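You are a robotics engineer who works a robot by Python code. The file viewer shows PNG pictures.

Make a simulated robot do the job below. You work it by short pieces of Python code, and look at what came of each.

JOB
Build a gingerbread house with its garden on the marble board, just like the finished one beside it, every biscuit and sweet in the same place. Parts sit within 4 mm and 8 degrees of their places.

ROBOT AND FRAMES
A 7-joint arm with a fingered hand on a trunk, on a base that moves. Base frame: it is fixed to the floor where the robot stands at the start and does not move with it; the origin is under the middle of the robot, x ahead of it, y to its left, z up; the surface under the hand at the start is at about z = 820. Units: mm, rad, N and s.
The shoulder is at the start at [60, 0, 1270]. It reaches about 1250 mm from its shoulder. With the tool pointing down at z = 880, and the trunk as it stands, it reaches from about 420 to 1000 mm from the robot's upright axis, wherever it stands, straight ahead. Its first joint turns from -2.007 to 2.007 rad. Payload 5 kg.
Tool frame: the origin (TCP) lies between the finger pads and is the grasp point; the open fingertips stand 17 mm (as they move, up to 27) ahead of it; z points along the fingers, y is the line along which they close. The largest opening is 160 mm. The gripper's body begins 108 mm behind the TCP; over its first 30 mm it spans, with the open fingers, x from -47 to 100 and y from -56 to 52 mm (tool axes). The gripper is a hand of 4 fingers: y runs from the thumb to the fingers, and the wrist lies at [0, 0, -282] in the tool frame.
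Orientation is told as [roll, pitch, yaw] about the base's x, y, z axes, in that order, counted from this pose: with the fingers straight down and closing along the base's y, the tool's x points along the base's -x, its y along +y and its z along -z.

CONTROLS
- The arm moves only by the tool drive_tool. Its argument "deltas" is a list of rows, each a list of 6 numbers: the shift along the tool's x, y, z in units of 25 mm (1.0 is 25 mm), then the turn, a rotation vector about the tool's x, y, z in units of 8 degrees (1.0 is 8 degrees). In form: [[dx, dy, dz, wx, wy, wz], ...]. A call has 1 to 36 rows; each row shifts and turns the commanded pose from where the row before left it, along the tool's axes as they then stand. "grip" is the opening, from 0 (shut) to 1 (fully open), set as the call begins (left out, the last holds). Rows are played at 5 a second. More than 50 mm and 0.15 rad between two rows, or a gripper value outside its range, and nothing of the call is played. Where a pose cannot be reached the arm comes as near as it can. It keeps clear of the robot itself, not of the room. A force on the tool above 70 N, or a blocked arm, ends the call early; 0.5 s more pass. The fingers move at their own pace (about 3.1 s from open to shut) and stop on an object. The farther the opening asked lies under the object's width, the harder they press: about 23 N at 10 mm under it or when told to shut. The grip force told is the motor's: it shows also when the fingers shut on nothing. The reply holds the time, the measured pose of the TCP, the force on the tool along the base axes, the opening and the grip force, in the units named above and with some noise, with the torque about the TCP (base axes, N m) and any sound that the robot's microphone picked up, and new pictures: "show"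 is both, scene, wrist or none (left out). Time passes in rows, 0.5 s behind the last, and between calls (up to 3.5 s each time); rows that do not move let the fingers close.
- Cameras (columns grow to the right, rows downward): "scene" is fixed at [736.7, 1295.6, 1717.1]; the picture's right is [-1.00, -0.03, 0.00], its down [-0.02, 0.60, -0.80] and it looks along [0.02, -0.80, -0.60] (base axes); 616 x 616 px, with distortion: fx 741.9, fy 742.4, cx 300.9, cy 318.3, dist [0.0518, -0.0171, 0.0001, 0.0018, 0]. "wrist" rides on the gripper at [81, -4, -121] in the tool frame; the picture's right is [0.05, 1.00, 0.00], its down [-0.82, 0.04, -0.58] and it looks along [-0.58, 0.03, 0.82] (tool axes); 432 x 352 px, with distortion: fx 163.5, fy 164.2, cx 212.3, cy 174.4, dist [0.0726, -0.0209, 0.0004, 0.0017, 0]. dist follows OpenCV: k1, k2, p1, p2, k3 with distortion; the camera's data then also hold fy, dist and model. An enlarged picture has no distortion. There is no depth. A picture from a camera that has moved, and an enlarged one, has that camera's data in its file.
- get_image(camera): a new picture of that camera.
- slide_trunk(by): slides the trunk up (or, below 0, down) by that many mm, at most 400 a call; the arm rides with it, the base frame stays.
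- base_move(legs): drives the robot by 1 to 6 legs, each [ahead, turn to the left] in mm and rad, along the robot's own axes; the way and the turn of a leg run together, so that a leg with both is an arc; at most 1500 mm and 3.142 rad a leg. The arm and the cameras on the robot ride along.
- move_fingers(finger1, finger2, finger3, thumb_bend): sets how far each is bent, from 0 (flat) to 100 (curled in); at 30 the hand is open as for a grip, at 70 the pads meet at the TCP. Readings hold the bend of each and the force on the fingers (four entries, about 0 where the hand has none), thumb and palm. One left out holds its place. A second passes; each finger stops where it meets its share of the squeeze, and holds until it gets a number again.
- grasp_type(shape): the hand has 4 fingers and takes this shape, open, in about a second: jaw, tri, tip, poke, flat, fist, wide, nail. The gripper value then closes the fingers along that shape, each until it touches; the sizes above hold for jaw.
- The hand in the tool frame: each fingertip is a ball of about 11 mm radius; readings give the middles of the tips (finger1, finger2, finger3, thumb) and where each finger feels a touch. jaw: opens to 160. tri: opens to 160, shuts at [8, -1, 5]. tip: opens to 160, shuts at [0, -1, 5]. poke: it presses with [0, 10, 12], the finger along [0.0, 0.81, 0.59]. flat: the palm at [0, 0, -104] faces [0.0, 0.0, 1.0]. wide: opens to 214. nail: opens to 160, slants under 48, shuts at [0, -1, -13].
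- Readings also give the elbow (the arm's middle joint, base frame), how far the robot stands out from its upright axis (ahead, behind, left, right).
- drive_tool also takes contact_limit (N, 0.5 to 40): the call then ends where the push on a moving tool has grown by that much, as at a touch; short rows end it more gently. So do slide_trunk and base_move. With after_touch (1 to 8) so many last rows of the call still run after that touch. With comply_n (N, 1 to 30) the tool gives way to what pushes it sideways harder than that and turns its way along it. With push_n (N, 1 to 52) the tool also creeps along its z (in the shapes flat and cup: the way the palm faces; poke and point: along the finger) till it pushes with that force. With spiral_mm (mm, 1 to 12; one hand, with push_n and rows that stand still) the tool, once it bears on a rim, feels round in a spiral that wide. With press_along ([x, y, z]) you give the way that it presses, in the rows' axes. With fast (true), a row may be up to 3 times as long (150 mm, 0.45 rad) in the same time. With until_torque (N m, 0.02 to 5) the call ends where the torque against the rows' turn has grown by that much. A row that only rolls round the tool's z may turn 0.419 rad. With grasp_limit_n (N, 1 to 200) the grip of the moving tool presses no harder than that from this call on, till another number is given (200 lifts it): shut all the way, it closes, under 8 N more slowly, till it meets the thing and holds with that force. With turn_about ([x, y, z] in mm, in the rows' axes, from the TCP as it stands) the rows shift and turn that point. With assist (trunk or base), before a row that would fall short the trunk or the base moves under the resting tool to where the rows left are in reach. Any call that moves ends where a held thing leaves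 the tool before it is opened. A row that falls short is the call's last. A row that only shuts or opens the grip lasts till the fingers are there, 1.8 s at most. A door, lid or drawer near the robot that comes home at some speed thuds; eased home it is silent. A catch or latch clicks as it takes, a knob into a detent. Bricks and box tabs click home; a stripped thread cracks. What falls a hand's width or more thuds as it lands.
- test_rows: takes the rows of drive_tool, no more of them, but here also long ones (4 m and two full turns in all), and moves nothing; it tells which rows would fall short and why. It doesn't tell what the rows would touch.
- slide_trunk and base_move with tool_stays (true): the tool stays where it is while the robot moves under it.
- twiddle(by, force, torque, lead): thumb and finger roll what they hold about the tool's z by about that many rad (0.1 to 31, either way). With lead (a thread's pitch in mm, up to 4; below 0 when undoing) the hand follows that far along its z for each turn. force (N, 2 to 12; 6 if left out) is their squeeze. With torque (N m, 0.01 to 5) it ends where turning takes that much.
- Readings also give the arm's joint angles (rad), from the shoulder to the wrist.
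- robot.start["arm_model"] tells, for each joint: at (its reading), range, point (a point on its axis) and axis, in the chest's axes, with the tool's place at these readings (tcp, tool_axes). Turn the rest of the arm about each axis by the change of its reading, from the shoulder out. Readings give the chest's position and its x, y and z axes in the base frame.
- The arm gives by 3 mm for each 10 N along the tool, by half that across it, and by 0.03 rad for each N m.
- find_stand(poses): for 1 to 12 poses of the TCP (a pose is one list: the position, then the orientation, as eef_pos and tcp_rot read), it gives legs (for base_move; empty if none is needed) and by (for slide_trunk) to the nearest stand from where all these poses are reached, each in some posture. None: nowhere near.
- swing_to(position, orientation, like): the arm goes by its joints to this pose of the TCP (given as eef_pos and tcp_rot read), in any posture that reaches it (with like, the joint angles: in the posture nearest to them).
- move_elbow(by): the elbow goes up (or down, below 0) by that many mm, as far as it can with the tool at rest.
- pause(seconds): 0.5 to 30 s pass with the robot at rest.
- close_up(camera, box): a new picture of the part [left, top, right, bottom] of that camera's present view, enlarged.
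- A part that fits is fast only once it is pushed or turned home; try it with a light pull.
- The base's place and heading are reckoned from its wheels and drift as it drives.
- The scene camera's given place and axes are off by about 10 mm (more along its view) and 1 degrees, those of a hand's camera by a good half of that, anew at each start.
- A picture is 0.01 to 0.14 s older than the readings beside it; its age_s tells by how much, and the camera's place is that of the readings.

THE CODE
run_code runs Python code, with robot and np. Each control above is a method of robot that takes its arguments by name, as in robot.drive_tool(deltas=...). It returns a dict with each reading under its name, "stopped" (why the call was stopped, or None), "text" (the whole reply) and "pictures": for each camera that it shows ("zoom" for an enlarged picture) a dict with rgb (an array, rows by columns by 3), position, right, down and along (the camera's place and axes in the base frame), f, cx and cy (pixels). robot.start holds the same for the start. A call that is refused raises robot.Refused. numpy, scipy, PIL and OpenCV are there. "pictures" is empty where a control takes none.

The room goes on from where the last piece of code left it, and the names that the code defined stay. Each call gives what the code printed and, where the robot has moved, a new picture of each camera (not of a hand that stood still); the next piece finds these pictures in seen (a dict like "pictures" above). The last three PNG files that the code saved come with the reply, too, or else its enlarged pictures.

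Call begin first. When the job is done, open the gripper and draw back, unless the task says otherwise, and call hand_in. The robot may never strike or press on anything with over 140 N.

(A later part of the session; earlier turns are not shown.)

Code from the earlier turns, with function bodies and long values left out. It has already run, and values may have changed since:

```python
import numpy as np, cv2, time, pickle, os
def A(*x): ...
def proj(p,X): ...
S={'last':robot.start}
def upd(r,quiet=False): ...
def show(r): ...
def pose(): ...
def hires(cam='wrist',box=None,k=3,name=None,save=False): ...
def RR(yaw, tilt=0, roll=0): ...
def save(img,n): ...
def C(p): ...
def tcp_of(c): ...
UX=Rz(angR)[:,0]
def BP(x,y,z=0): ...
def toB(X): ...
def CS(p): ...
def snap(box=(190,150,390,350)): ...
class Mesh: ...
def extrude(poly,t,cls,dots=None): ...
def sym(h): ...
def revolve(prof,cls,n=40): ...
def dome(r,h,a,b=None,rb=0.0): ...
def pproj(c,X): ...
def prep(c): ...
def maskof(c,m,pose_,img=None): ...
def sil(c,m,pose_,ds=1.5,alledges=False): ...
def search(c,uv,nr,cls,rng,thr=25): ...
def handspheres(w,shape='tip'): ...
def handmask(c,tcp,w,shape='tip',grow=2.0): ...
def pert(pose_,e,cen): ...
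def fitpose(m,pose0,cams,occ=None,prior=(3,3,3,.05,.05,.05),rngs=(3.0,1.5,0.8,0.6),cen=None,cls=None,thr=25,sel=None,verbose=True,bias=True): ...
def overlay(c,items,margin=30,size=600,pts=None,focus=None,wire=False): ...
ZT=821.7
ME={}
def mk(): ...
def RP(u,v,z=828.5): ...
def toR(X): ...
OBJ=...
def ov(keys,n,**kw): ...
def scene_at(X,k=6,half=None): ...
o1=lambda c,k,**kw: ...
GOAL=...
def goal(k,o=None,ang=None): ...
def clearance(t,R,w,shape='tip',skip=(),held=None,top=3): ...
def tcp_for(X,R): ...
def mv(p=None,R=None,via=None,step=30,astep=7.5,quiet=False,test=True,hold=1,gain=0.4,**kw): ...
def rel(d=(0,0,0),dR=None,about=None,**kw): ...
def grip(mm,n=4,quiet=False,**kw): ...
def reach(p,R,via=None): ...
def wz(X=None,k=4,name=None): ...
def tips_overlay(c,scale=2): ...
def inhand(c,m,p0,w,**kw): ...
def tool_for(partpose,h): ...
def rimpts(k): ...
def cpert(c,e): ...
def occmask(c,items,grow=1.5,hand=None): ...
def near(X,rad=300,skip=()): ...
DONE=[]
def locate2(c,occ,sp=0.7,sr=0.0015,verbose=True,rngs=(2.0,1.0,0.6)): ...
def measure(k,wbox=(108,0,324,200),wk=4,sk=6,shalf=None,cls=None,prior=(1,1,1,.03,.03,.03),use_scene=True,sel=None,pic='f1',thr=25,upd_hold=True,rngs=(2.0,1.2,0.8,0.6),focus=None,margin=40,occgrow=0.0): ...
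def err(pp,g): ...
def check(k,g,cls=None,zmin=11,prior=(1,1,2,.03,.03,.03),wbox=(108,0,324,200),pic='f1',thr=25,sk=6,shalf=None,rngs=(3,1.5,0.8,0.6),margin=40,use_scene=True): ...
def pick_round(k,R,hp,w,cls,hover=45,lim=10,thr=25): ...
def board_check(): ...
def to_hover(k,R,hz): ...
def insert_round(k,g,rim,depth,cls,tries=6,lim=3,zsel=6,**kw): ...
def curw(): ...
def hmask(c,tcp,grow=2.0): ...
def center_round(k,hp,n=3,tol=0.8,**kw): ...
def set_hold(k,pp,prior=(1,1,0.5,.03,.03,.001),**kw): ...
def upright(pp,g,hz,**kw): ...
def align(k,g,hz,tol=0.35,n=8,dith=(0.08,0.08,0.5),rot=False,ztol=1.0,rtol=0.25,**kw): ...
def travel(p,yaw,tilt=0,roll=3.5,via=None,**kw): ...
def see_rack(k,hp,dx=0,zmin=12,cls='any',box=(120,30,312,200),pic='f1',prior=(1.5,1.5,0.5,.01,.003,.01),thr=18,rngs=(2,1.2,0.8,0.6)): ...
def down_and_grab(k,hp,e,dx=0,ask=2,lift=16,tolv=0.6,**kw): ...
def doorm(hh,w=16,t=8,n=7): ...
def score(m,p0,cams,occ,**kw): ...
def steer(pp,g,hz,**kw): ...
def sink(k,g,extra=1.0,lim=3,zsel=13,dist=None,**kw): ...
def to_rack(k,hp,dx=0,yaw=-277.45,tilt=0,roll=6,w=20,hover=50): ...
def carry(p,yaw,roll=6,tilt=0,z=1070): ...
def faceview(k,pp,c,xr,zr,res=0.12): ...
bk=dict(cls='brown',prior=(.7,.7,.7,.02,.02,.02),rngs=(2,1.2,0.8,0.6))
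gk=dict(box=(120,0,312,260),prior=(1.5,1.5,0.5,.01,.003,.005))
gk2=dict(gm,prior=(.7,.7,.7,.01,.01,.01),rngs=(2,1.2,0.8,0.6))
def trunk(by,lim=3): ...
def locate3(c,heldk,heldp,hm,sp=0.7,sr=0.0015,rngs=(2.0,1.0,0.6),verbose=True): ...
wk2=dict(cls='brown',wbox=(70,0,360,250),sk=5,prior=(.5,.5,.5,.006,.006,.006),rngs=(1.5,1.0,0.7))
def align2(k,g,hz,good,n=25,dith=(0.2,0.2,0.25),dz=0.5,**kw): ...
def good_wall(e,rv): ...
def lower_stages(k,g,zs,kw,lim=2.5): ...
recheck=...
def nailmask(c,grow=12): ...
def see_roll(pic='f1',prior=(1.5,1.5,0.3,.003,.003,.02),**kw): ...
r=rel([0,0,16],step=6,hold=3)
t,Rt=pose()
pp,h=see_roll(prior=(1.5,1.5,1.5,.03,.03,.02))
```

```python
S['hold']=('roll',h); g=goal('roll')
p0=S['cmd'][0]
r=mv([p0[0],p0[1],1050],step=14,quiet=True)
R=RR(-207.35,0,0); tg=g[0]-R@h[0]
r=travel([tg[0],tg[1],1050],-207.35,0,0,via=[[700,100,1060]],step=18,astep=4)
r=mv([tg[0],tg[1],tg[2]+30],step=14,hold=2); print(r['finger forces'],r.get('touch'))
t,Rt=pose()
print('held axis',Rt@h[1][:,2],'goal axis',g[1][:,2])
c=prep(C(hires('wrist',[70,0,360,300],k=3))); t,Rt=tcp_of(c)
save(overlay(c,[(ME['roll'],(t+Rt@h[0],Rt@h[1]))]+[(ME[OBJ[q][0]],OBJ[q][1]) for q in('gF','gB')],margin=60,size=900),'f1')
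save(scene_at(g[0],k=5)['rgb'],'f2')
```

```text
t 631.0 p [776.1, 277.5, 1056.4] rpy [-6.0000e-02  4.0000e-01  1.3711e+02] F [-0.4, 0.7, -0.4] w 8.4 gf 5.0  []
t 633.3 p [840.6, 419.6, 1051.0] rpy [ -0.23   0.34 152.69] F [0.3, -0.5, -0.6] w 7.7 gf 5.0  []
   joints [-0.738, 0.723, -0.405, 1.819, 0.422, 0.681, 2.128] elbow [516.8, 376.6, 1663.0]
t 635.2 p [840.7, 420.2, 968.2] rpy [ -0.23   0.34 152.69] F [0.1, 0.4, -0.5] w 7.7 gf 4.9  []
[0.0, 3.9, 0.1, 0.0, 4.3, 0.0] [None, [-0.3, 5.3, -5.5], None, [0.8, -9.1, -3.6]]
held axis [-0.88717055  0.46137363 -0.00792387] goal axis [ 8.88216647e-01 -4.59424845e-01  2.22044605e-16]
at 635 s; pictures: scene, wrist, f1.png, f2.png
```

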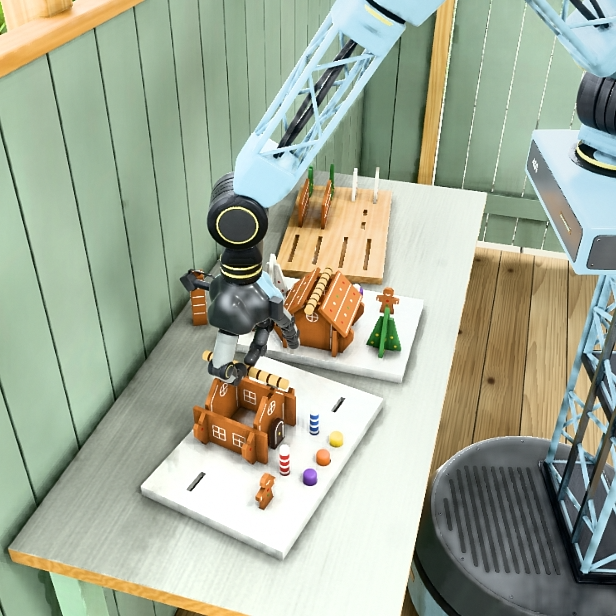

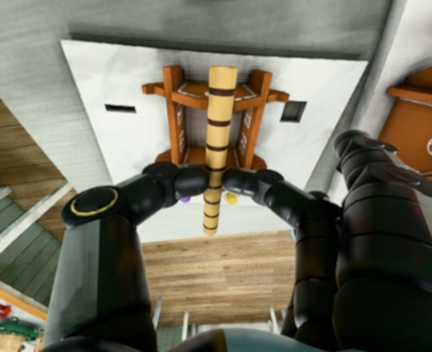

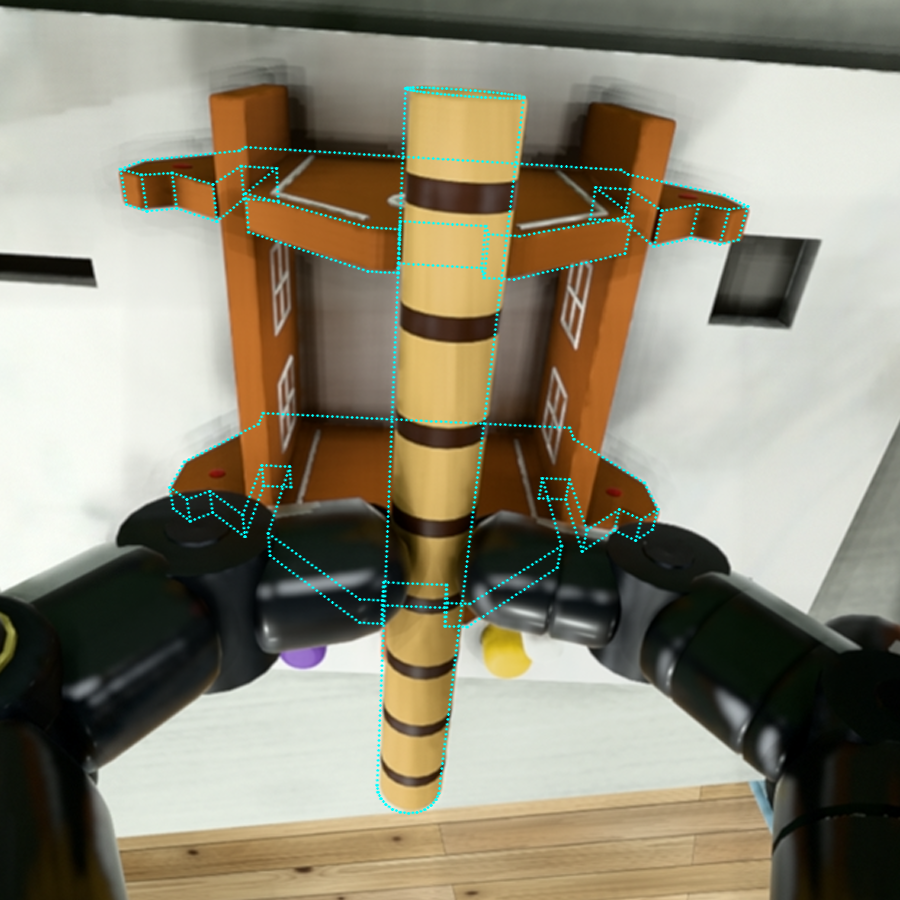

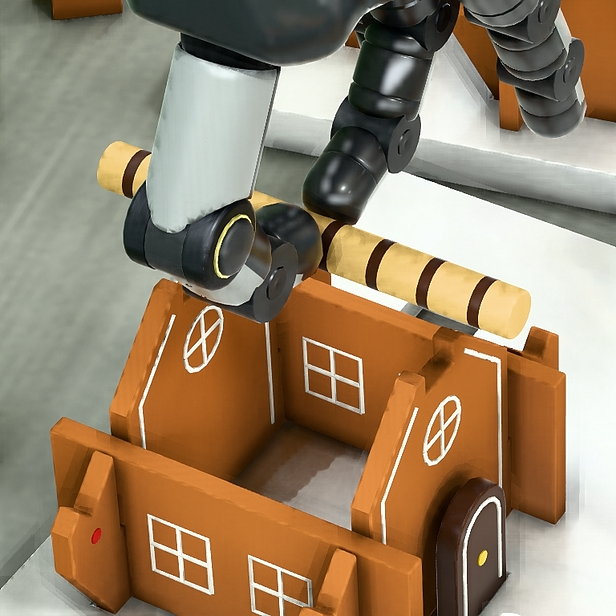

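```python
hmask_tip=hmask
def hmask(c,tcp,grow=2.0):
    if S['last']['shape']!='nail': return hmask_tip(c,tcp,grow)
    # nail shape: capsules along the measured finger
    t,R=tcp; ft=A(S['last']['fingertips']); mk=np.zeros(c['rgb'].shape[:2],np.uint8)
    f=ft[1]; th=ft[3]
    chains=[([f,f+A(0,26,-7),f+A(0,45,-45),A(0,45,-110)],[12,13,14,15]),([th,th+A(0,-26,-6),th+A(0,-52,-42),A(0,-35,-110)],[14,15,19,18])]
    for i in(0,2): chains.append(([ft[i],ft[i]+A(0,-6,-26),ft[i]+A(0,-25,-62),A(ft[i][0],45,-110)],[12,13,14,15]))
    for P,rs in chains:
        for a,b,ra,rb in zip(P[:-1],P[1:],rs[:-1],rs[1:]):
            for u in np.linspace(0,1,12):
                X=t+R@(a+u*(b-a)); dz=(X-c['position'])@c['along']
                if dz<25: continue
                q=proj(c,X); rr=(ra+u*(rb-ra)+grow)*c['f']/dz*(np.linalg.norm(X-c['position'])/dz)
                if abs(q).max()<2e4: cv2.circle(mk,(int(q[0]),int(q[1])),int(rr),1,-1)
    if c.get('cam')!='wrist':
        for zz in np.linspace(-110,-300,12):
            X=t+R@A(0,0,zz); dz=(X-c['position'])@c['along']; q=proj(c,X); cv2.circle(mk,(int(q[0]),int(q[1])),int(62*c['f']/dz),1,-1)
    return mk
t,Rt=pose()
z=Rt@h[1][:,2]; z=z*np.sign(z@g[1][:,2]); x=np.cross(g[1][:,1],z); x/=np.linalg.norm(x); Rr=np.c_[x,np.cross(z,x),z]
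S['hold']=('roll',(h[0],Rt.T@Rr))
kr=dict(wbox=(90,0,340,260),wk=4,sk=5,prior=(1,1,1.5,.02,.02,.02),cls='any',thr=20)
pp=measure('roll',**kr); print(err(pp,g),S['hold'][1][0])
print(c.keys())
im=[]
for cc in S['cams']:
    mk=hmask(cc,S['tcpv']); a=cc['rgb'].copy(); a[mk>0]=a[mk>0]//2+A(100,0,0).astype(np.uint8); im.append(cv2.resize(a,(int(600*a.shape[1]/a.shape[0]),600)))
save(np.hstack(im),'f2')
```

```text
loc3 n 194 150 mad [0.07, 0.11] e [ 0.04 -0.35 -0.31] [ 1.5  0.4 -0.1] b [-0.04 -1.24]
  fit {'n': [122, 111], 'mad': [0.04, 0.05], 'bias': [-0.01, -0.07], 'sd': [0.04, 0.03, 0.05, 1.0, 0.53, 0.03]}
  in hand [ 0.15 -0.9  -3.68] change [0.16 0.63 0.51] [-0.07 -0.29  0.02]
(array([-0.76257784,  2.27750367, 29.6034451 ]), array([-0.13344709, -0.00340531, -0.16939669])) [ 0.15109649 -0.89706665 -3.67884187]
dict_keys(['position', 'right', 'down', 'along', 'rgb', 'f', 'cx', 'cy', 'cam', 'base', 'state', 'epoch', '_R'])
at 635 s; pictures: f1.png, f2.png
```

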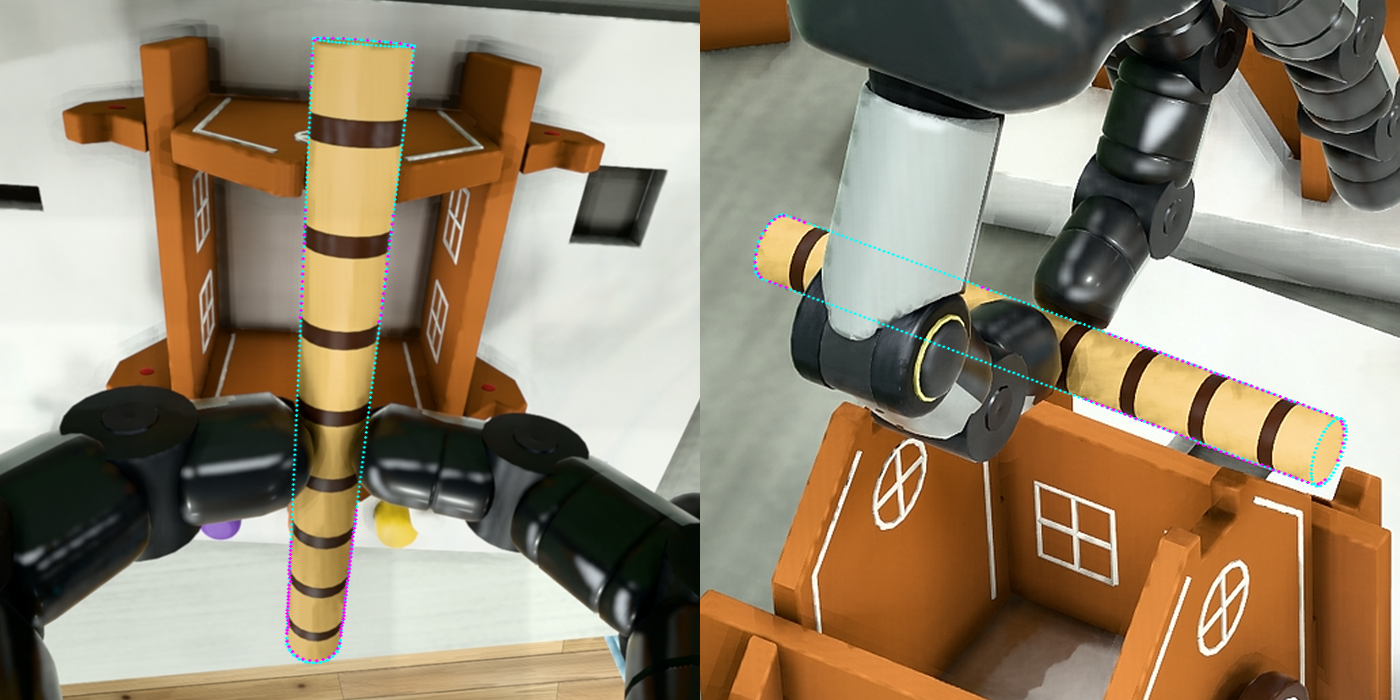

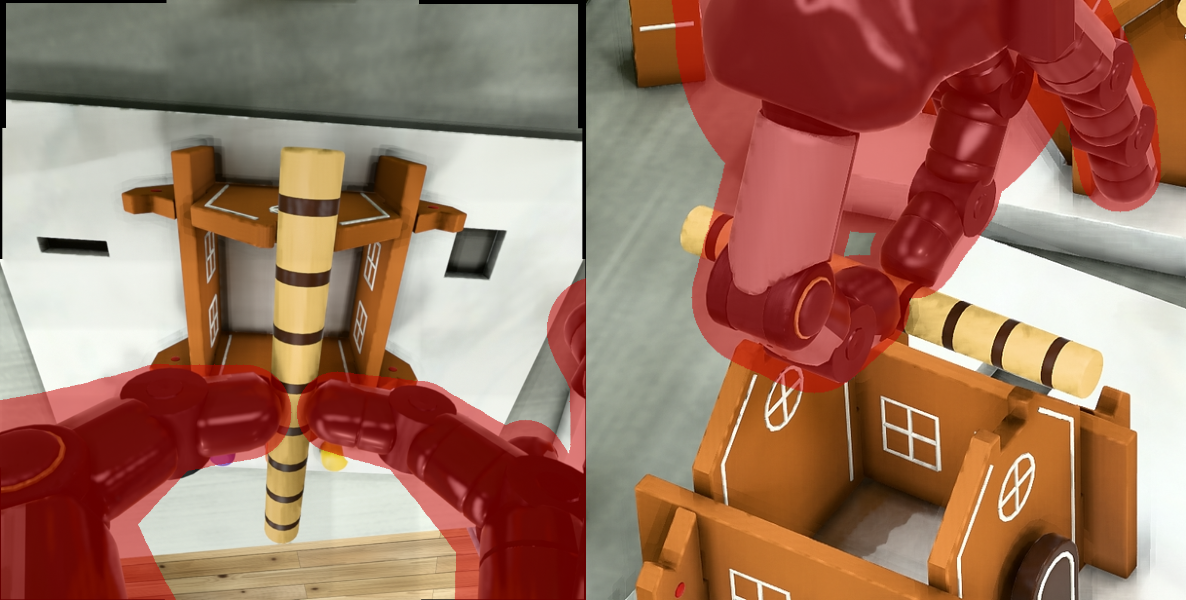

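```python
print(ME['gable'].poly.round(1).tolist())
N=[OBJ[q][1][0]+OBJ[q][1][1]@A(0,0,112.5) for q in('gF','gB')]; print([toB(n).round(2) for n in N])
steer(pp,g,12,step=8)
pp,ok=align2('roll',g,10,lambda e,rv: abs(e[0])+abs(rv[2])*0.8<0.55 and abs(e[1])<0.8 and abs(rv[0])<0.8,n=10,dith=(0.1,0.0,0.1),**kr)
print(S['last']['finger forces'],S['hold'][1][0])
```

```text
[[59.9, 0.0], [59.9, 10.0], [78.8, 42.0], [78.8, 59.3], [71.5, 66.2], [65.8, 60.6], [52.7, 73.7], [52.7, 42.0], [43.3, 42.0], [43.3, 83.1], [14.4, 112.0], [8.5, 112.0], [8.5, 104.3], [-8.5, 104.3], [-8.5, 112.0], [-14.4, 112.0], [-43.3, 83.1], [-43.3, 42.0], [-52.7, 42.0], [-52.7, 73.7], [-65.8, 60.6], [-71.5, 66.2], [-78.8, 59.3], [-78.8, 42.0], [-59.9, 10.0], [-59.9, 0.0]]
[array([  0.71,  45.25, 102.76]), array([-1.0000e-02, -4.4930e+01,  1.0235e+02])]
t 636.1 p [841.1, 419.6, 949.2] rpy [ -0.23   0.34 152.69] F [-0.4, 0.2, -0.3] w 7.6 gf 4.7  []
roll err [-0.27, 0.67, 11.26] rot [-0.1, -0.03, -0.11] [0.05, 0.05] [105, 62] OK
  loc3 n 178 136 mad [0.07, 0.1] e [-0.64 -0.85 -0.23] [ 0.7  1.4 -1.3] b [ 0.01 -1.61]
  fit {'n': [105, 62], 'mad': [0.05, 0.05], 'bias': [-0.01, -0.04], 'sd': [0.05, 0.03, 0.08, 1.0, 0.53, 0.03]}
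  in hand [ 0.14 -0.93 -3.77] change [-0.01 -0.04 -0.09] [ 0.05  0.03 -0.01]
[0.0, 4.1, 0.1, 0.0, 4.5, 0.0] [ 0.13917371 -0.93444118 -3.77043171]
at 636 s; pictures: scene, wrist, f1.png
```

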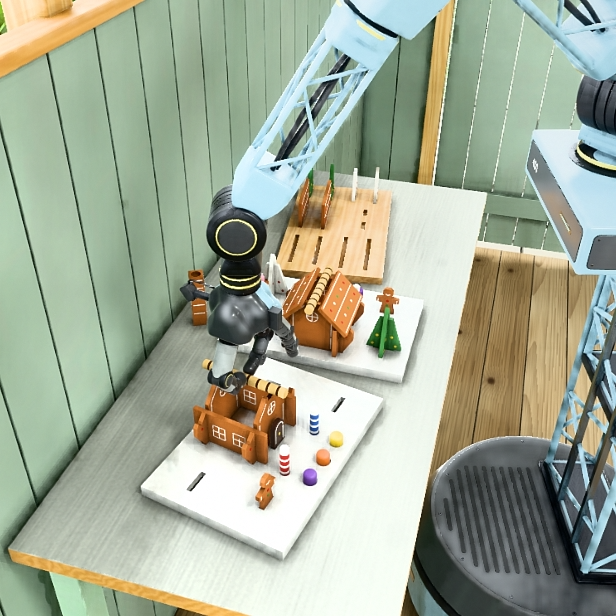

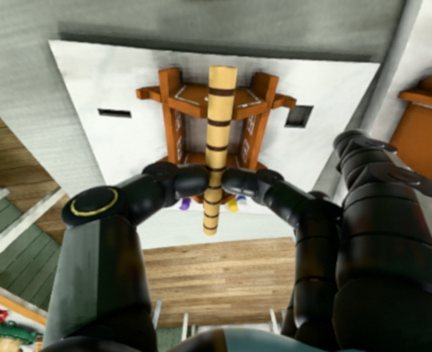

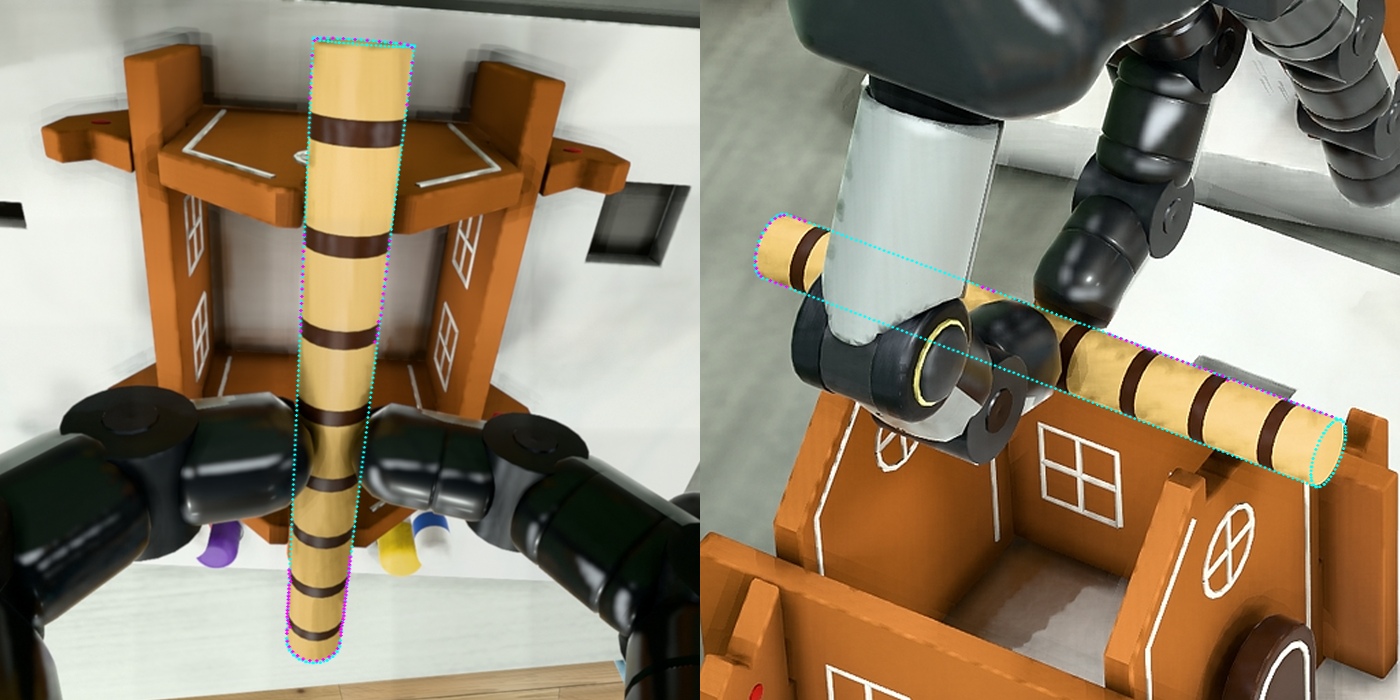

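```python
pp,e,r=lower_stages('roll',g,[4,0.6],kr,lim=2)
print(r['force'],r['finger forces'],r['stopped'])
```

```text
t 637.2 p [842.4, 417.9, 942.6] rpy [ -0.34   0.34 152.69] F [0.5, -1.2, -0.2] w 7.3 gf 5.4  []
   chest 1315.0 -> 1307.8 [-0.672, 0.867, -0.318, 1.801, 0.478, 0.541, 2.08]
   -> roll [-0.36  0.11  4.53] [-0.25 -0.05 -0.13] [0.04, 0.04] [98, 34] hold [ 0.11 -1.39 -3.16]
t 638.0 p [841.4, 420.4, 939.5] rpy [ -0.23   0.34 152.69] F [-0.4, -0.2, -0.5] w 7.3 gf 5.0  []
   chest 1307.8 -> 1304.5 [-0.672, 0.871, -0.318, 1.799, 0.478, 0.539, 2.082]
   -> roll [0.29 0.32 0.05] [-0.43 -0.03 -0.12] [0.03, 0.05] [93, 19] hold [ 0.1  -1.4  -3.26]
[-0.4, -0.2, -0.5] [0.0, 4.0, 0.1, 0.0, 4.1, 0.1] None
at 638 s; pictures: scene, wrist, f1.png
```

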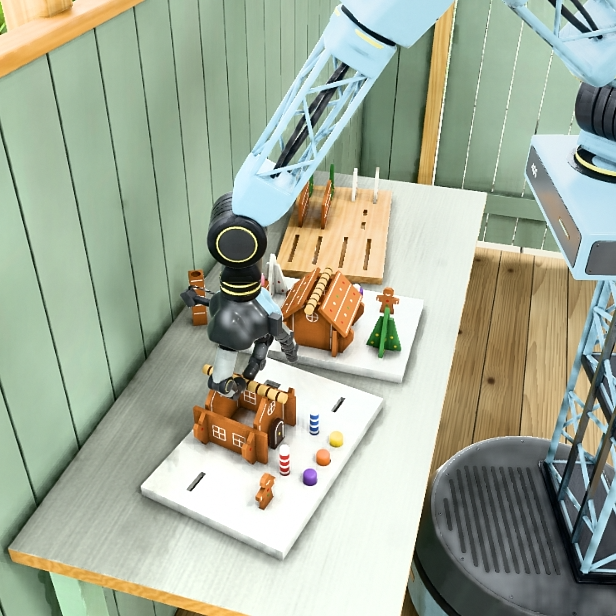

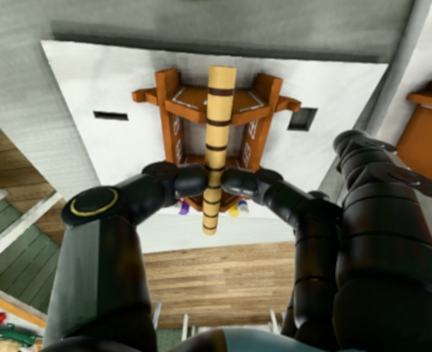

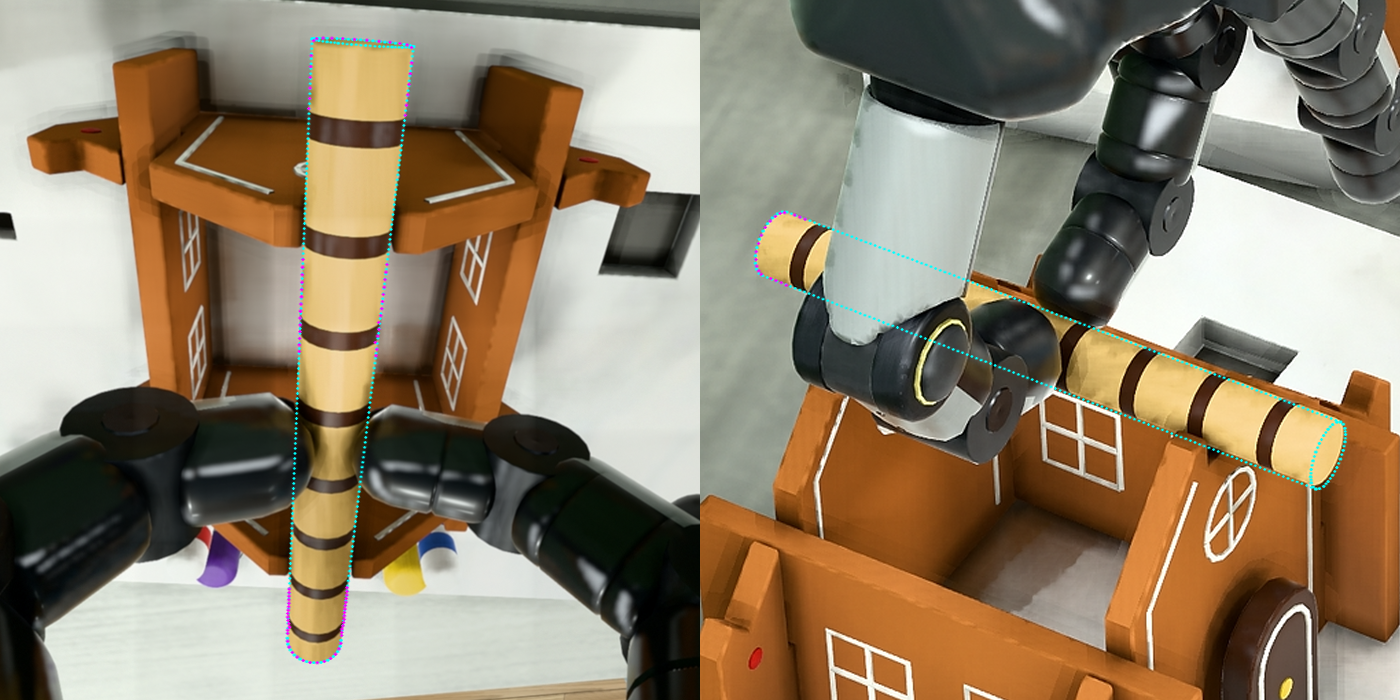

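```python
r=grip(30,n=5); print(r['finger forces'],r['fingertips'])
S['hold']=None
r=trunk(50,lim=None)
mv(S['cmd'][0]+A(0,0,30),hold=2)
DONE.append('roll') if isinstance(DONE,list) else DONE.add('roll')
recheck(['roll','gF','gB','wR','wL'])
```

```text
t 640.3 p [841.3, 420.3, 939.6] rpy [ -0.34   0.34 152.69] F [0.3, -0.4, 1.1] w 29.8 gf 0.1  []
[0.1, 0.0, 0.0, 0.0, 0.1, 0.1] [[31.1, 123.9, -13.8], [-0.6, 26.3, -10.7], [-30.1, 123.6, -15.1], [0.6, -28.1, -13.6]]
t 641.5 p [842.2, 419.2, 988.6] rpy [ -0.23   0.34 152.69] F [1.3, 0.1, 1.0] w 29.8 gf 0.0  []
   chest 1304.5 -> 1352.6 [-0.672, 0.867, -0.319, 1.799, 0.478, 0.543, 2.082]
t 642.4 p [840.0, 419.4, 1019.7] rpy [ -0.34   0.34 152.69] F [-0.2, -0.2, 0.1] w 29.8 gf 0.0  []
  loc3 n 226 0 mad [0.08] e [0.73 0.48 0.36] [0.5 3.  0.6] b [-0.14  0.  ]
roll off goal [ 1.    0.14 -0.42] deg [-0.2  -0.12 -0.22] [0.03, 0.04] [75, 38]
gF off goal [ 0.26  0.65 -0.35] deg [0.5  0.26 0.3 ] [0.05, 0.02] [113, 52]
gB off goal [ 0.14 -0.07 -0.22] deg [-0.1  -0.1   0.28] [0.04, 0.05] [121, 85]
wR off goal [0.65 0.63 0.86] deg [ 0.04 -0.46  0.02] [0.03, 0.02] [87, 66]
wL off goal [ 1.14 -0.58  1.28] deg [-0.03  0.09 -0.39] [0.03, 0.02] [92, 64]
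at 642 s; pictures: scene, wrist, f1.png
```

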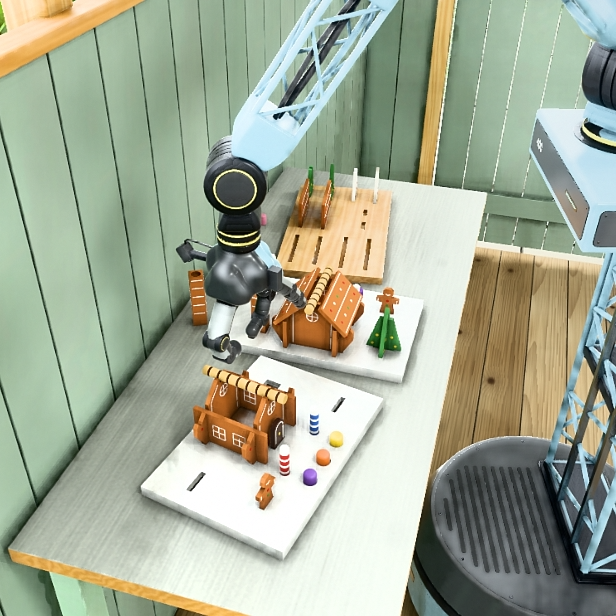

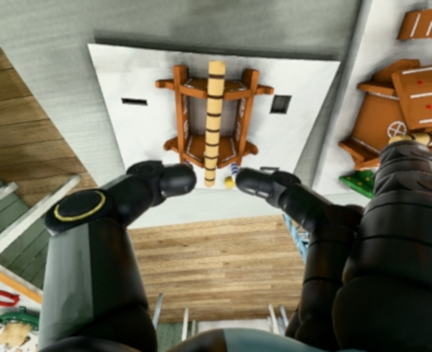

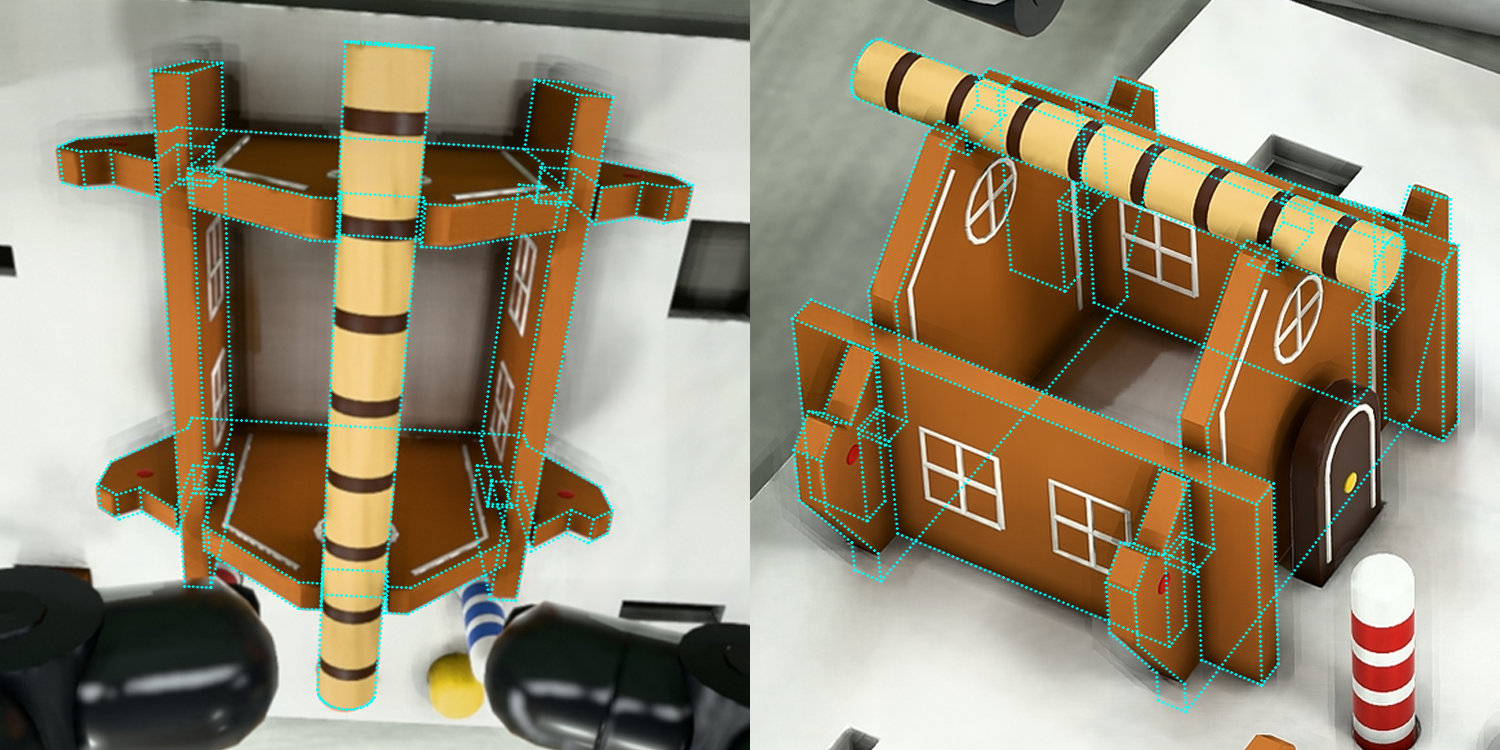

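```python
r=mv([760,300,1080])
r=upd(robot.grasp_type(shape='tip'))
r=grip(20,n=6,grasp_limit_n=200); print(r['shape'],r['fingertips'])
for q in('tlo','tup','roof','wall'): print(q,ME[q].poly.round(1).tolist(),getattr(ME[q],'dots',None))
print(GOAL['Glo'],GOAL['Gup'],GOAL['Wlo'],GOAL['Wup'],GOAL['rL'],GOAL['rR'])
for k,skip in(('Glo',[]),('Gup',['Glo']),('Wlo',['Glo','Gup']),('Wup',['Glo','Gup','Wlo'])):
    for dx,hp in (((9.5,72),(-9.5,72),(10,68),(-10,68)) if k[1]=='l' else ((0,80),(0,75),(0,70))):
        R=RR(-277.45,0,6); p=OBJ[k][1]; t=tcp_for(p[0]+p[1]@A(dx,0,hp),R); print(k,dx,hp,clearance(t,R,20,skip=[k]+skip,top=3))
print(gk,gk2,wk2,bk)
```

```text
t 644.2 p [759.4, 300.2, 1079.2] rpy [ -0.23   0.4  152.64] F [0.6, 0.5, -0.6] w 29.9 gf 0.0  []
t 645.1 p [759.2, 300.0, 1079.2] rpy [ -0.29   0.29 152.81] F [0.2, 1.2, 0.5] w 159.0 gf 0.1  []
t 649.2 p [759.3, 300.0, 1079.3] rpy [ -0.29   0.29 152.81] F [1.0, 0.3, 0.1] w 19.6 gf 0.1  []
tip [[29.8, 121.2, -12.2], [-0.3, 20.4, 6.1], [-29.6, 123.2, -12.7], [-0.6, -22.7, 3.9]]
tlo [[20.0, 0.0], [20.0, 11.0], [34.0, 11.0], [13.0, 80.0], [4.6, 80.0], [4.6, 45.0], [-4.6, 45.0], [-4.6, 80.0], [-13.0, 80.0], [-34.0, 11.0], [-20.0, 11.0], [-20.0, 0.0]] None
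tup [[4.6, 36.0], [4.6, 0.0], [34.0, 0.0], [8.5, 83.0], [0.0, 92.0], [-8.5, 83.0], [-34.0, 0.0], [-4.6, 0.0], [-4.6, 36.0]] None
roof [[67.0, 0.0], [67.0, 72.0], [-67.0, 72.0], [-67.0, 0.0]] None
wall [[40.4, 0.0], [40.4, 32.5], [49.6, 32.5], [49.6, 0.0], [66.9, 0.0], [66.9, 62.1], [-66.9, 62.1], [-66.9, 0.0], [-49.6, 0.0], [-49.6, 32.5], [-40.4, 32.5], [-40.4, 0.0]] None
('tlo', 132, -10, -10, array([[1., 0., 0.],
       [0., 1., 0.],
       [0., 0., 1.]])) ('tup', 132, -10, 0, array([[ 2.22044605e-16, -1.00000000e+00,  0.00000000e+00],
       [ 1.00000000e+00,  2.22044605e-16,  0.00000000e+00],
       [ 0.00000000e+00,  0.00000000e+00,  1.00000000e+00]])) ('tlo', -128, 107, -10, array([[1., 0., 0.],
       [0., 1., 0.],
       [0., 0., 1.]])) ('tup', -128, 107, 0, array([[ 2.22044605e-16, -1.00000000e+00,  0.00000000e+00],
       [ 1.00000000e+00,  2.22044605e-16,  0.00000000e+00],
       [ 0.00000000e+00,  0.00000000e+00,  1.00000000e+00]])) ('roof', -68.2, 0, 54.1, array([[ 1.57009246e-16, -7.07106781e-01,  7.07106781e-01],
       [ 1.00000000e+00,  2.22044605e-16,  0.00000000e+00],
       [-1.57009246e-16,  7.07106781e-01,  7.07106781e-01]])) ('roof', 68.2, 0, 54.1, array([[ 1.57009246e-16, -7.07106781e-01, -7.07106781e-01],
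       [ 1.00000000e+00,  2.22044605e-16,  0.00000000e+00],
       [ 1.57009246e-16, -7.07106781e-01,  7.07106781e-01]]))
Glo 9.5 72 [(1.4, 'Wlo', 6), (3.1, 'Gup', 0), (21.5, 'r3', 6)]
Glo -9.5 72 [(1.4, 'Wlo', 6), (3.1, 'Gup', 0), (21.2, 'wall', 5)]
Glo 10 68 [(-1.4, 'Wlo', 6), (2.2, 'Gup', 0), (20.5, 'r3', 6)]
Glo -10 68 [(-1.4, 'Wlo', 6), (2.2, 'Gup', 0), (21.1, 'wall', 5)]
Gup 0 80 [(14.8, 'Wup', 6), (15.1, 'Wlo', 0), (39.1, 'r3', 1)]
Gup 0 75 [(11.8, 'Wlo', 0), (12.4, 'Wup', 6), (38.7, 'r3', 1)]
Gup 0 70 [(9.3, 'Wlo', 0), (10.9, 'Wup', 6), (38.6, 'r3', 1)]
Wlo 9.5 72 [(3.1, 'Wup', 0), (32.3, 'r3', 1), (44.8, 'rack', 1)]
Wlo -9.5 72 [(3.1, 'Wup', 0), (44.8, 'rack', 1), (49.3, 'r3', 1)]
Wlo 10 68 [(2.2, 'Wup', 0), (30.5, 'r3', 1), (40.8, 'rack', 1)]
Wlo -10 68 [(2.2, 'Wup', 0), (40.8, 'rack', 1), (48.7, 'r3', 1)]
Wup 0 80 [(52.8, 'rack', 1), (68.1, 'table', 1), (70.5, 'r3', 1)]
Wup 0 75 [(47.8, 'rack', 1), (63.1, 'table', 1), (67.6, 'r3', 1)]
Wup 0 70 [(42.8, 'rack', 1), (58.1, 'table', 1), (64.8, 'r3', 1)]
{'box': (120, 0, 312, 260), 'prior': (1.5, 1.5, 0.5, 0.01, 0.003, 0.005)} {'cls': 'brown', 'wbox': (108, 0, 324, 230), 'sk': 5, 'prior': (0.7, 0.7, 0.7, 0.01, 0.01, 0.01), 'rngs': (2, 1.2, 0.8, 0.6)} {'cls': 'brown', 'wbox': (70, 0, 360, 250), 'sk': 5, 'prior': (0.5, 0.5, 0.5, 0.006, 0.006, 0.006), 'rngs': (1.5, 1.0, 0.7)} {'cls': 'brown', 'prior': (0.7, 0.7, 0.7, 0.02, 0.02, 0.02), 'rngs': (2, 1.2, 0.8, 0.6)}
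at 649 s; pictures: scene, wrist
```

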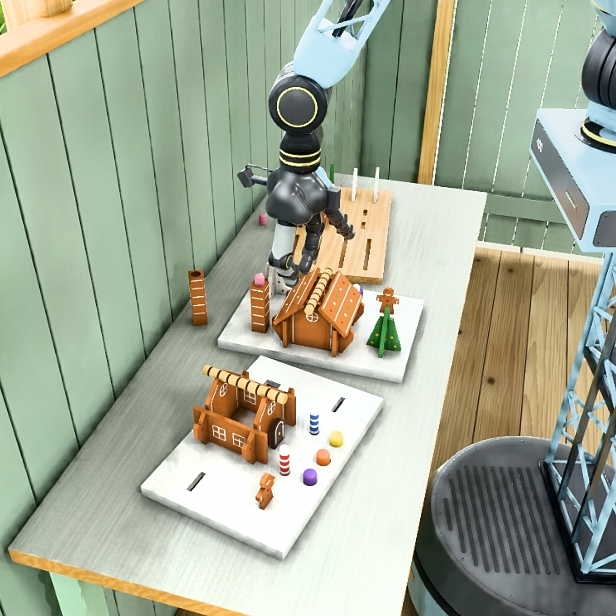

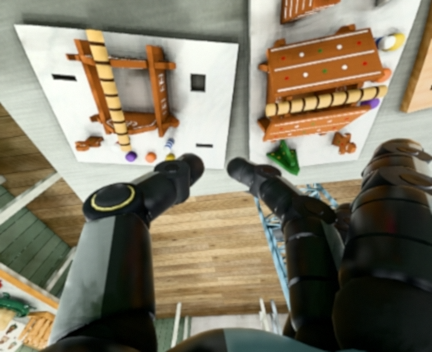

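```python
k='Glo'
for roll in(6,8):
  for tilt in(0,10,-10):
    for dx,hp in((0,73),(9,73),(9,75),(-9,73)):
        R=RR(-277.45,tilt,roll); p=OBJ[k][1]; t=tcp_for(p[0]+p[1]@A(dx,0,hp),R); print(roll,tilt,dx,hp,clearance(t,R,18,skip=[k],top=3))
print(RR(-277.45,10,0)[:,2]@UX)
print([ (a.round(1) if hasattr(a,'round') else a) for a in handspheres(18)])
```

```text
5, -96.9,  13.8,   2. ]), array([ -30. ,   45.2, -100.5,   13.9,    2. ]), array([ -30.,   42., -104.,   14.,    2.]), array([-30. , 107. ,  -1. ,  11.5,   6. ]), array([-30. , 105.8,  -5.2,  11.5,   6. ]), array([-30. , 104.6,  -9.4,  11.5,   6. ]), array([-30. , 103.4, -13.6,  11.5,   6. ]), array([-30. , 102.2, -17.8,  11.5,   6. ]), array([-30. , 101. , -22. ,  11.5,   6. ]), array([-30. , 101. , -22. ,  11.5,   6. ]), array([-30. ,  98.7, -25.9,  11.6,   6. ]), array([-30. ,  96.3, -29.8,  11.7,   6. ]), array([-30. ,  94. , -33.7,  11.8,   6. ]), array([-30. ,  91.7, -37.6,  11.9,   6. ]), array([-30. ,  89.3, -41.4,  12.1,   6. ]), array([-30. ,  87. , -45.3,  12.2,   6. ]), array([-30. ,  84.7, -49.2,  12.3,   6. ]), array([-30. ,  82.3, -53.1,  12.4,   6. ]), array([-30. ,  80. , -57. ,  12.5,   6. ]), array([-30. ,  80. , -57. ,  12.5,   6. ]), array([-30. ,  77.1, -60.6,  12.6,   6. ]), array([-30. ,  74.2, -64.2,  12.7,   6. ]), array([-30. ,  71.2, -67.8,  12.8,   6. ]), array([-30. ,  68.3, -71.5,  13. ,   6. ]), array([-30. ,  65.4, -75.1,  13.1,   6. ]), array([-30. ,  62.5, -78.7,  13.2,   6. ]), array([-30. ,  59.5, -82.3,  13.3,   6. ]), array([-30. ,  56.6, -85.9,  13.4,   6. ]), array([-30. ,  53.7, -89.5,  13.5,   6. ]), array([-30. ,  50.8, -93.2,  13.7,   6. ]), array([-30. ,  47.8, -96.8,  13.8,   6. ]), array([ -30. ,   44.9, -100.4,   13.9,    6. ]), array([ -30.,   42., -104.,   14.,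    6.]), array([-30. ,  90. ,   6. ,  11.5,   6. ]), array([-30. ,  90. ,   1.6,  11.5,   6. ]), array([-30. ,  90. ,  -2.8,  11.5,   6. ]), array([-30. ,  90. ,  -7.2,  11.5,   6. ]), array([-30. ,  90. , -11.6,  11.5,   6. ]), array([-30. ,  90. , -16. ,  11.5,   6. ]), array([-30. ,  90. , -16. ,  11.5,   6. ]), array([-30. ,  88.4, -20.4,  11.6,   6. ]), array([-30. ,  86.9, -24.9,  11.7,   6. ]), array([-30. ,  85.3, -29.3,  11.8,   6. ]), array([-30. ,  83.8, -33.8,  11.9,   6. ]), array([-30. ,  82.2, -38.2,  12.1,   6. ]), array([-30. ,  80.7, -42.7,  12.2,   6. ]), array([-30. ,  79.1, -47.1,  12.3,   6. ]), array([-30. ,  77.6, -51.6,  12.4,   6. ]), array([-30. ,  76. , -56. ,  12.5,   6. ]), array([-30. ,  76. , -56. ,  12.5,   6. ]), array([-30. ,  73.2, -60. ,  12.6,   6. ]), array([-30. ,  70.3, -64. ,  12.8,   6. ]), array([-30. ,  67.5, -68. ,  12.9,   6. ]), array([-30. ,  64.7, -72. ,  13. ,   6. ]), array([-30. ,  61.8, -76. ,  13.1,   6. ]), array([-30. ,  59. , -80. ,  13.2,   6. ]), array([-30. ,  56.2, -84. ,  13.4,   6. ]), array([-30. ,  53.3, -88. ,  13.5,   6. ]), array([-30. ,  50.5, -92. ,  13.6,   6. ]), array([-30. ,  47.7, -96. ,  13.8,   6. ]), array([ -30. ,   44.8, -100. ,   13.9,    6. ]), array([ -30.,   42., -104.,   14.,    6.]), array([ 30. , 124. , -14. ,  11.5,   2. ]), array([ 30. , 120.8, -17.5,  11.5,   2. ]), array([ 30. , 117.5, -21. ,  11.5,   2. ]), array([ 30. , 114.2, -24.5,  11.5,   2. ]), array([ 30. , 111. , -28. ,  11.5,   2. ]), array([ 30. , 111. , -28. ,  11.5,   2. ]), array([ 30. , 108. , -31.3,  11.6,   2. ]), array([ 30. , 105. , -34.7,  11.7,   2. ]), array([ 30. , 102. , -38. ,  11.8,   2. ]), array([ 30. ,  99. , -41.3,  11.9,   2. ]), array([ 30. ,  96. , -44.7,  12.1,   2. ]), array([ 30. ,  93. , -48.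 ,  12.2,   2. ]), array([ 30. ,  90. , -51.3,  12.3,   2. ]), array([ 30. ,  87. , -54.7,  12.4,   2. ]), array([ 30. ,  84. , -58. ,  12.5,   2. ]), array([ 30. ,  84. , -58. ,  12.5,   2. ]), array([ 30. ,  80.8, -61.5,  12.6,   2. ]), array([ 30. ,  77.5, -65.1,  12.7,   2. ]), array([ 30. ,  74.3, -68.6,  12.8,   2. ]), array([ 30. ,  71.1, -72.2,  13. ,   2. ]), array([ 30. ,  67.8, -75.7,  13.1,   2. ]), array([ 30. ,  64.6, -79.2,  13.2,   2. ]), array([ 30. ,  61.4, -82.8,  13.3,   2. ]), array([ 30. ,  58.2, -86.3,  13.4,   2. ]), array([ 30. ,  54.9, -89.8,  13.5,   2. ]), array([ 30. ,  51.7, -93.4,  13.7,   2. ]), array([ 30. ,  48.5, -96.9,  13.8,   2. ]), array([  30. ,   45.2, -100.5,   13.9,    2. ]), array([  30.,   42., -104.,   14.,    2.]), array([ 30. , 107. ,  -1. ,  11.5,   6. ]), array([ 30. , 105.8,  -5.2,  11.5,   6. ]), array([ 30. , 104.6,  -9.4,  11.5,   6. ]), array([ 30. , 103.4, -13.6,  11.5,   6. ]), array([ 30. , 102.2, -17.8,  11.5,   6. ]), array([ 30. , 101. , -22. ,  11.5,   6. ]), array([ 30. , 101. , -22. ,  11.5,   6. ]), array([ 30. ,  98.7, -25.9,  11.6,   6. ]), array([ 30. ,  96.3, -29.8,  11.7,   6. ]), array([ 30. ,  94. , -33.7,  11.8,   6. ]), array([ 30. ,  91.7, -37.6,  11.9,   6. ]), array([ 30. ,  89.3, -41.4,  12.1,   6. ]), array([ 30. ,  87. , -45.3,  12.2,   6. ]), array([ 30. ,  84.7, -49.2,  12.3,   6. ]), array([ 30. ,  82.3, -53.1,  12.4,   6. ]), array([ 30. ,  80. , -57. ,  12.5,   6. ]), array([ 30. ,  80. , -57. ,  12.5,   6. ]), array([ 30. ,  77.1, -60.6,  12.6,   6. ]), array([ 30. ,  74.2, -64.2,  12.7,   6. ]), array([ 30. ,  71.2, -67.8,  12.8,   6. ]), array([ 30. ,  68.3, -71.5,  13. ,   6. ]), array([ 30. ,  65.4, -75.1,  13.1,   6. ]), array([ 30. ,  62.5, -78.7,  13.2,   6. ]), array([ 30. ,  59.5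, -82.3,  13.3,   6. ]), array([ 30. ,  56.6, -85.9,  13.4,   6. ]), array([ 30. ,  53.7, -89.5,  13.5,   6. ]), array([ 30. ,  50.8, -93.2,  13.7,   6. ]), array([ 30. ,  47.8, -96.8,  13.8,   6. ]), array([  30. ,   44.9, -100.4,   13.9,    6. ]), array([  30.,   42., -104.,   14.,    6.]), array([30. , 90. ,  6. , 11.5,  6. ]), array([30. , 90. ,  1.6, 11.5,  6. ]), array([30. , 90. , -2.8, 11.5,  6. ]), array([30. , 90. , -7.2, 11.5,  6. ]), array([ 30. ,  90. , -11.6,  11.5,   6. ]), array([ 30. ,  90. , -16. ,  11.5,   6. ]), array([ 30. ,  90. , -16. ,  11.5,   6. ]), array([ 30. ,  88.4, -20.4,  11.6,   6. ]), array([ 30. ,  86.9, -24.9,  11.7,   6. ]), array([ 30. ,  85.3, -29.3,  11.8,   6. ]), array([ 30. ,  83.8, -33.8,  11.9,   6. ]), array([ 30. ,  82.2, -38.2,  12.1,   6. ]), array([ 30. ,  80.7, -42.7,  12.2,   6. ]), array([ 30. ,  79.1, -47.1,  12.3,   6. ]), array([ 30. ,  77.6, -51.6,  12.4,   6. ]), array([ 30. ,  76. , -56. ,  12.5,   6. ]), array([ 30. ,  76. , -56. ,  12.5,   6. ]), array([ 30. ,  73.2, -60. ,  12.6,   6. ]), array([ 30. ,  70.3, -64. ,  12.8,   6. ]), array([ 30. ,  67.5, -68. ,  12.9,   6. ]), array([ 30. ,  64.7, -72. ,  13. ,   6. ]), array([ 30. ,  61.8, -76. ,  13.1,   6. ]), array([ 30. ,  59. , -80. ,  13.2,   6. ]), array([ 30. ,  56.2, -84. ,  13.4,   6. ]), array([ 30. ,  53.3, -88. ,  13.5,   6. ]), array([ 30. ,  50.5, -92. ,  13.6,   6. ]), array([ 30. ,  47.7, -96. ,  13.8,   6. ]), array([  30. ,   44.8, -100. ,   13.9,    6. ]), array([  30.,   42., -104.,   14.,    6.]), array([ -30.,  -37., -124.,   21.,    3.]), array([ -30.,  -37., -150.,   21.,    3.]), array([ -30.,  -37., -175.,   21.,    3.]), array([ -30.,    0., -124.,   21.,    3.]), array([ -30.,    0., -150.,   21.,    3.]), array([ -30.,    0., -175.,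   21.,    3.]), array([ -30.,   37., -124.,   21.,    3.]), array([ -30.,   37., -150.,   21.,    3.]), array([ -30.,   37., -175.,   21.,    3.]), array([   0.,  -37., -124.,   21.,    3.]), array([   0.,  -37., -150.,   21.,    3.]), array([   0.,  -37., -175.,   21.,    3.]), array([   0.,    0., -124.,   21.,    3.]), array([   0.,    0., -150.,   21.,    3.]), array([   0.,    0., -175.,   21.,    3.]), array([   0.,   37., -124.,   21.,    3.]), array([   0.,   37., -150.,   21.,    3.]), array([   0.,   37., -175.,   21.,    3.]), array([  30.,  -37., -124.,   21.,    3.]), array([  30.,  -37., -150.,   21.,    3.]), array([  30.,  -37., -175.,   21.,    3.]), array([  30.,    0., -124.,   21.,    3.]), array([  30.,    0., -150.,   21.,    3.]), array([  30.,    0., -175.,   21.,    3.]), array([  30.,   37., -124.,   21.,    3.]), array([  30.,   37., -150.,   21.,    3.]), array([  30.,   37., -175.,   21.,    3.]), array([  60.,   -5., -124.,   18.,    4.]), array([  85.,   -5., -124.,   18.,    4.]), array([   0.,    0., -215.,   40.,    5.]), array([   0.,    0., -245.,   50.,    5.]), array([   0.,    0., -282.,   66.,    5.])]
at 649 s; pictures: none, as the robot has not moved
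```

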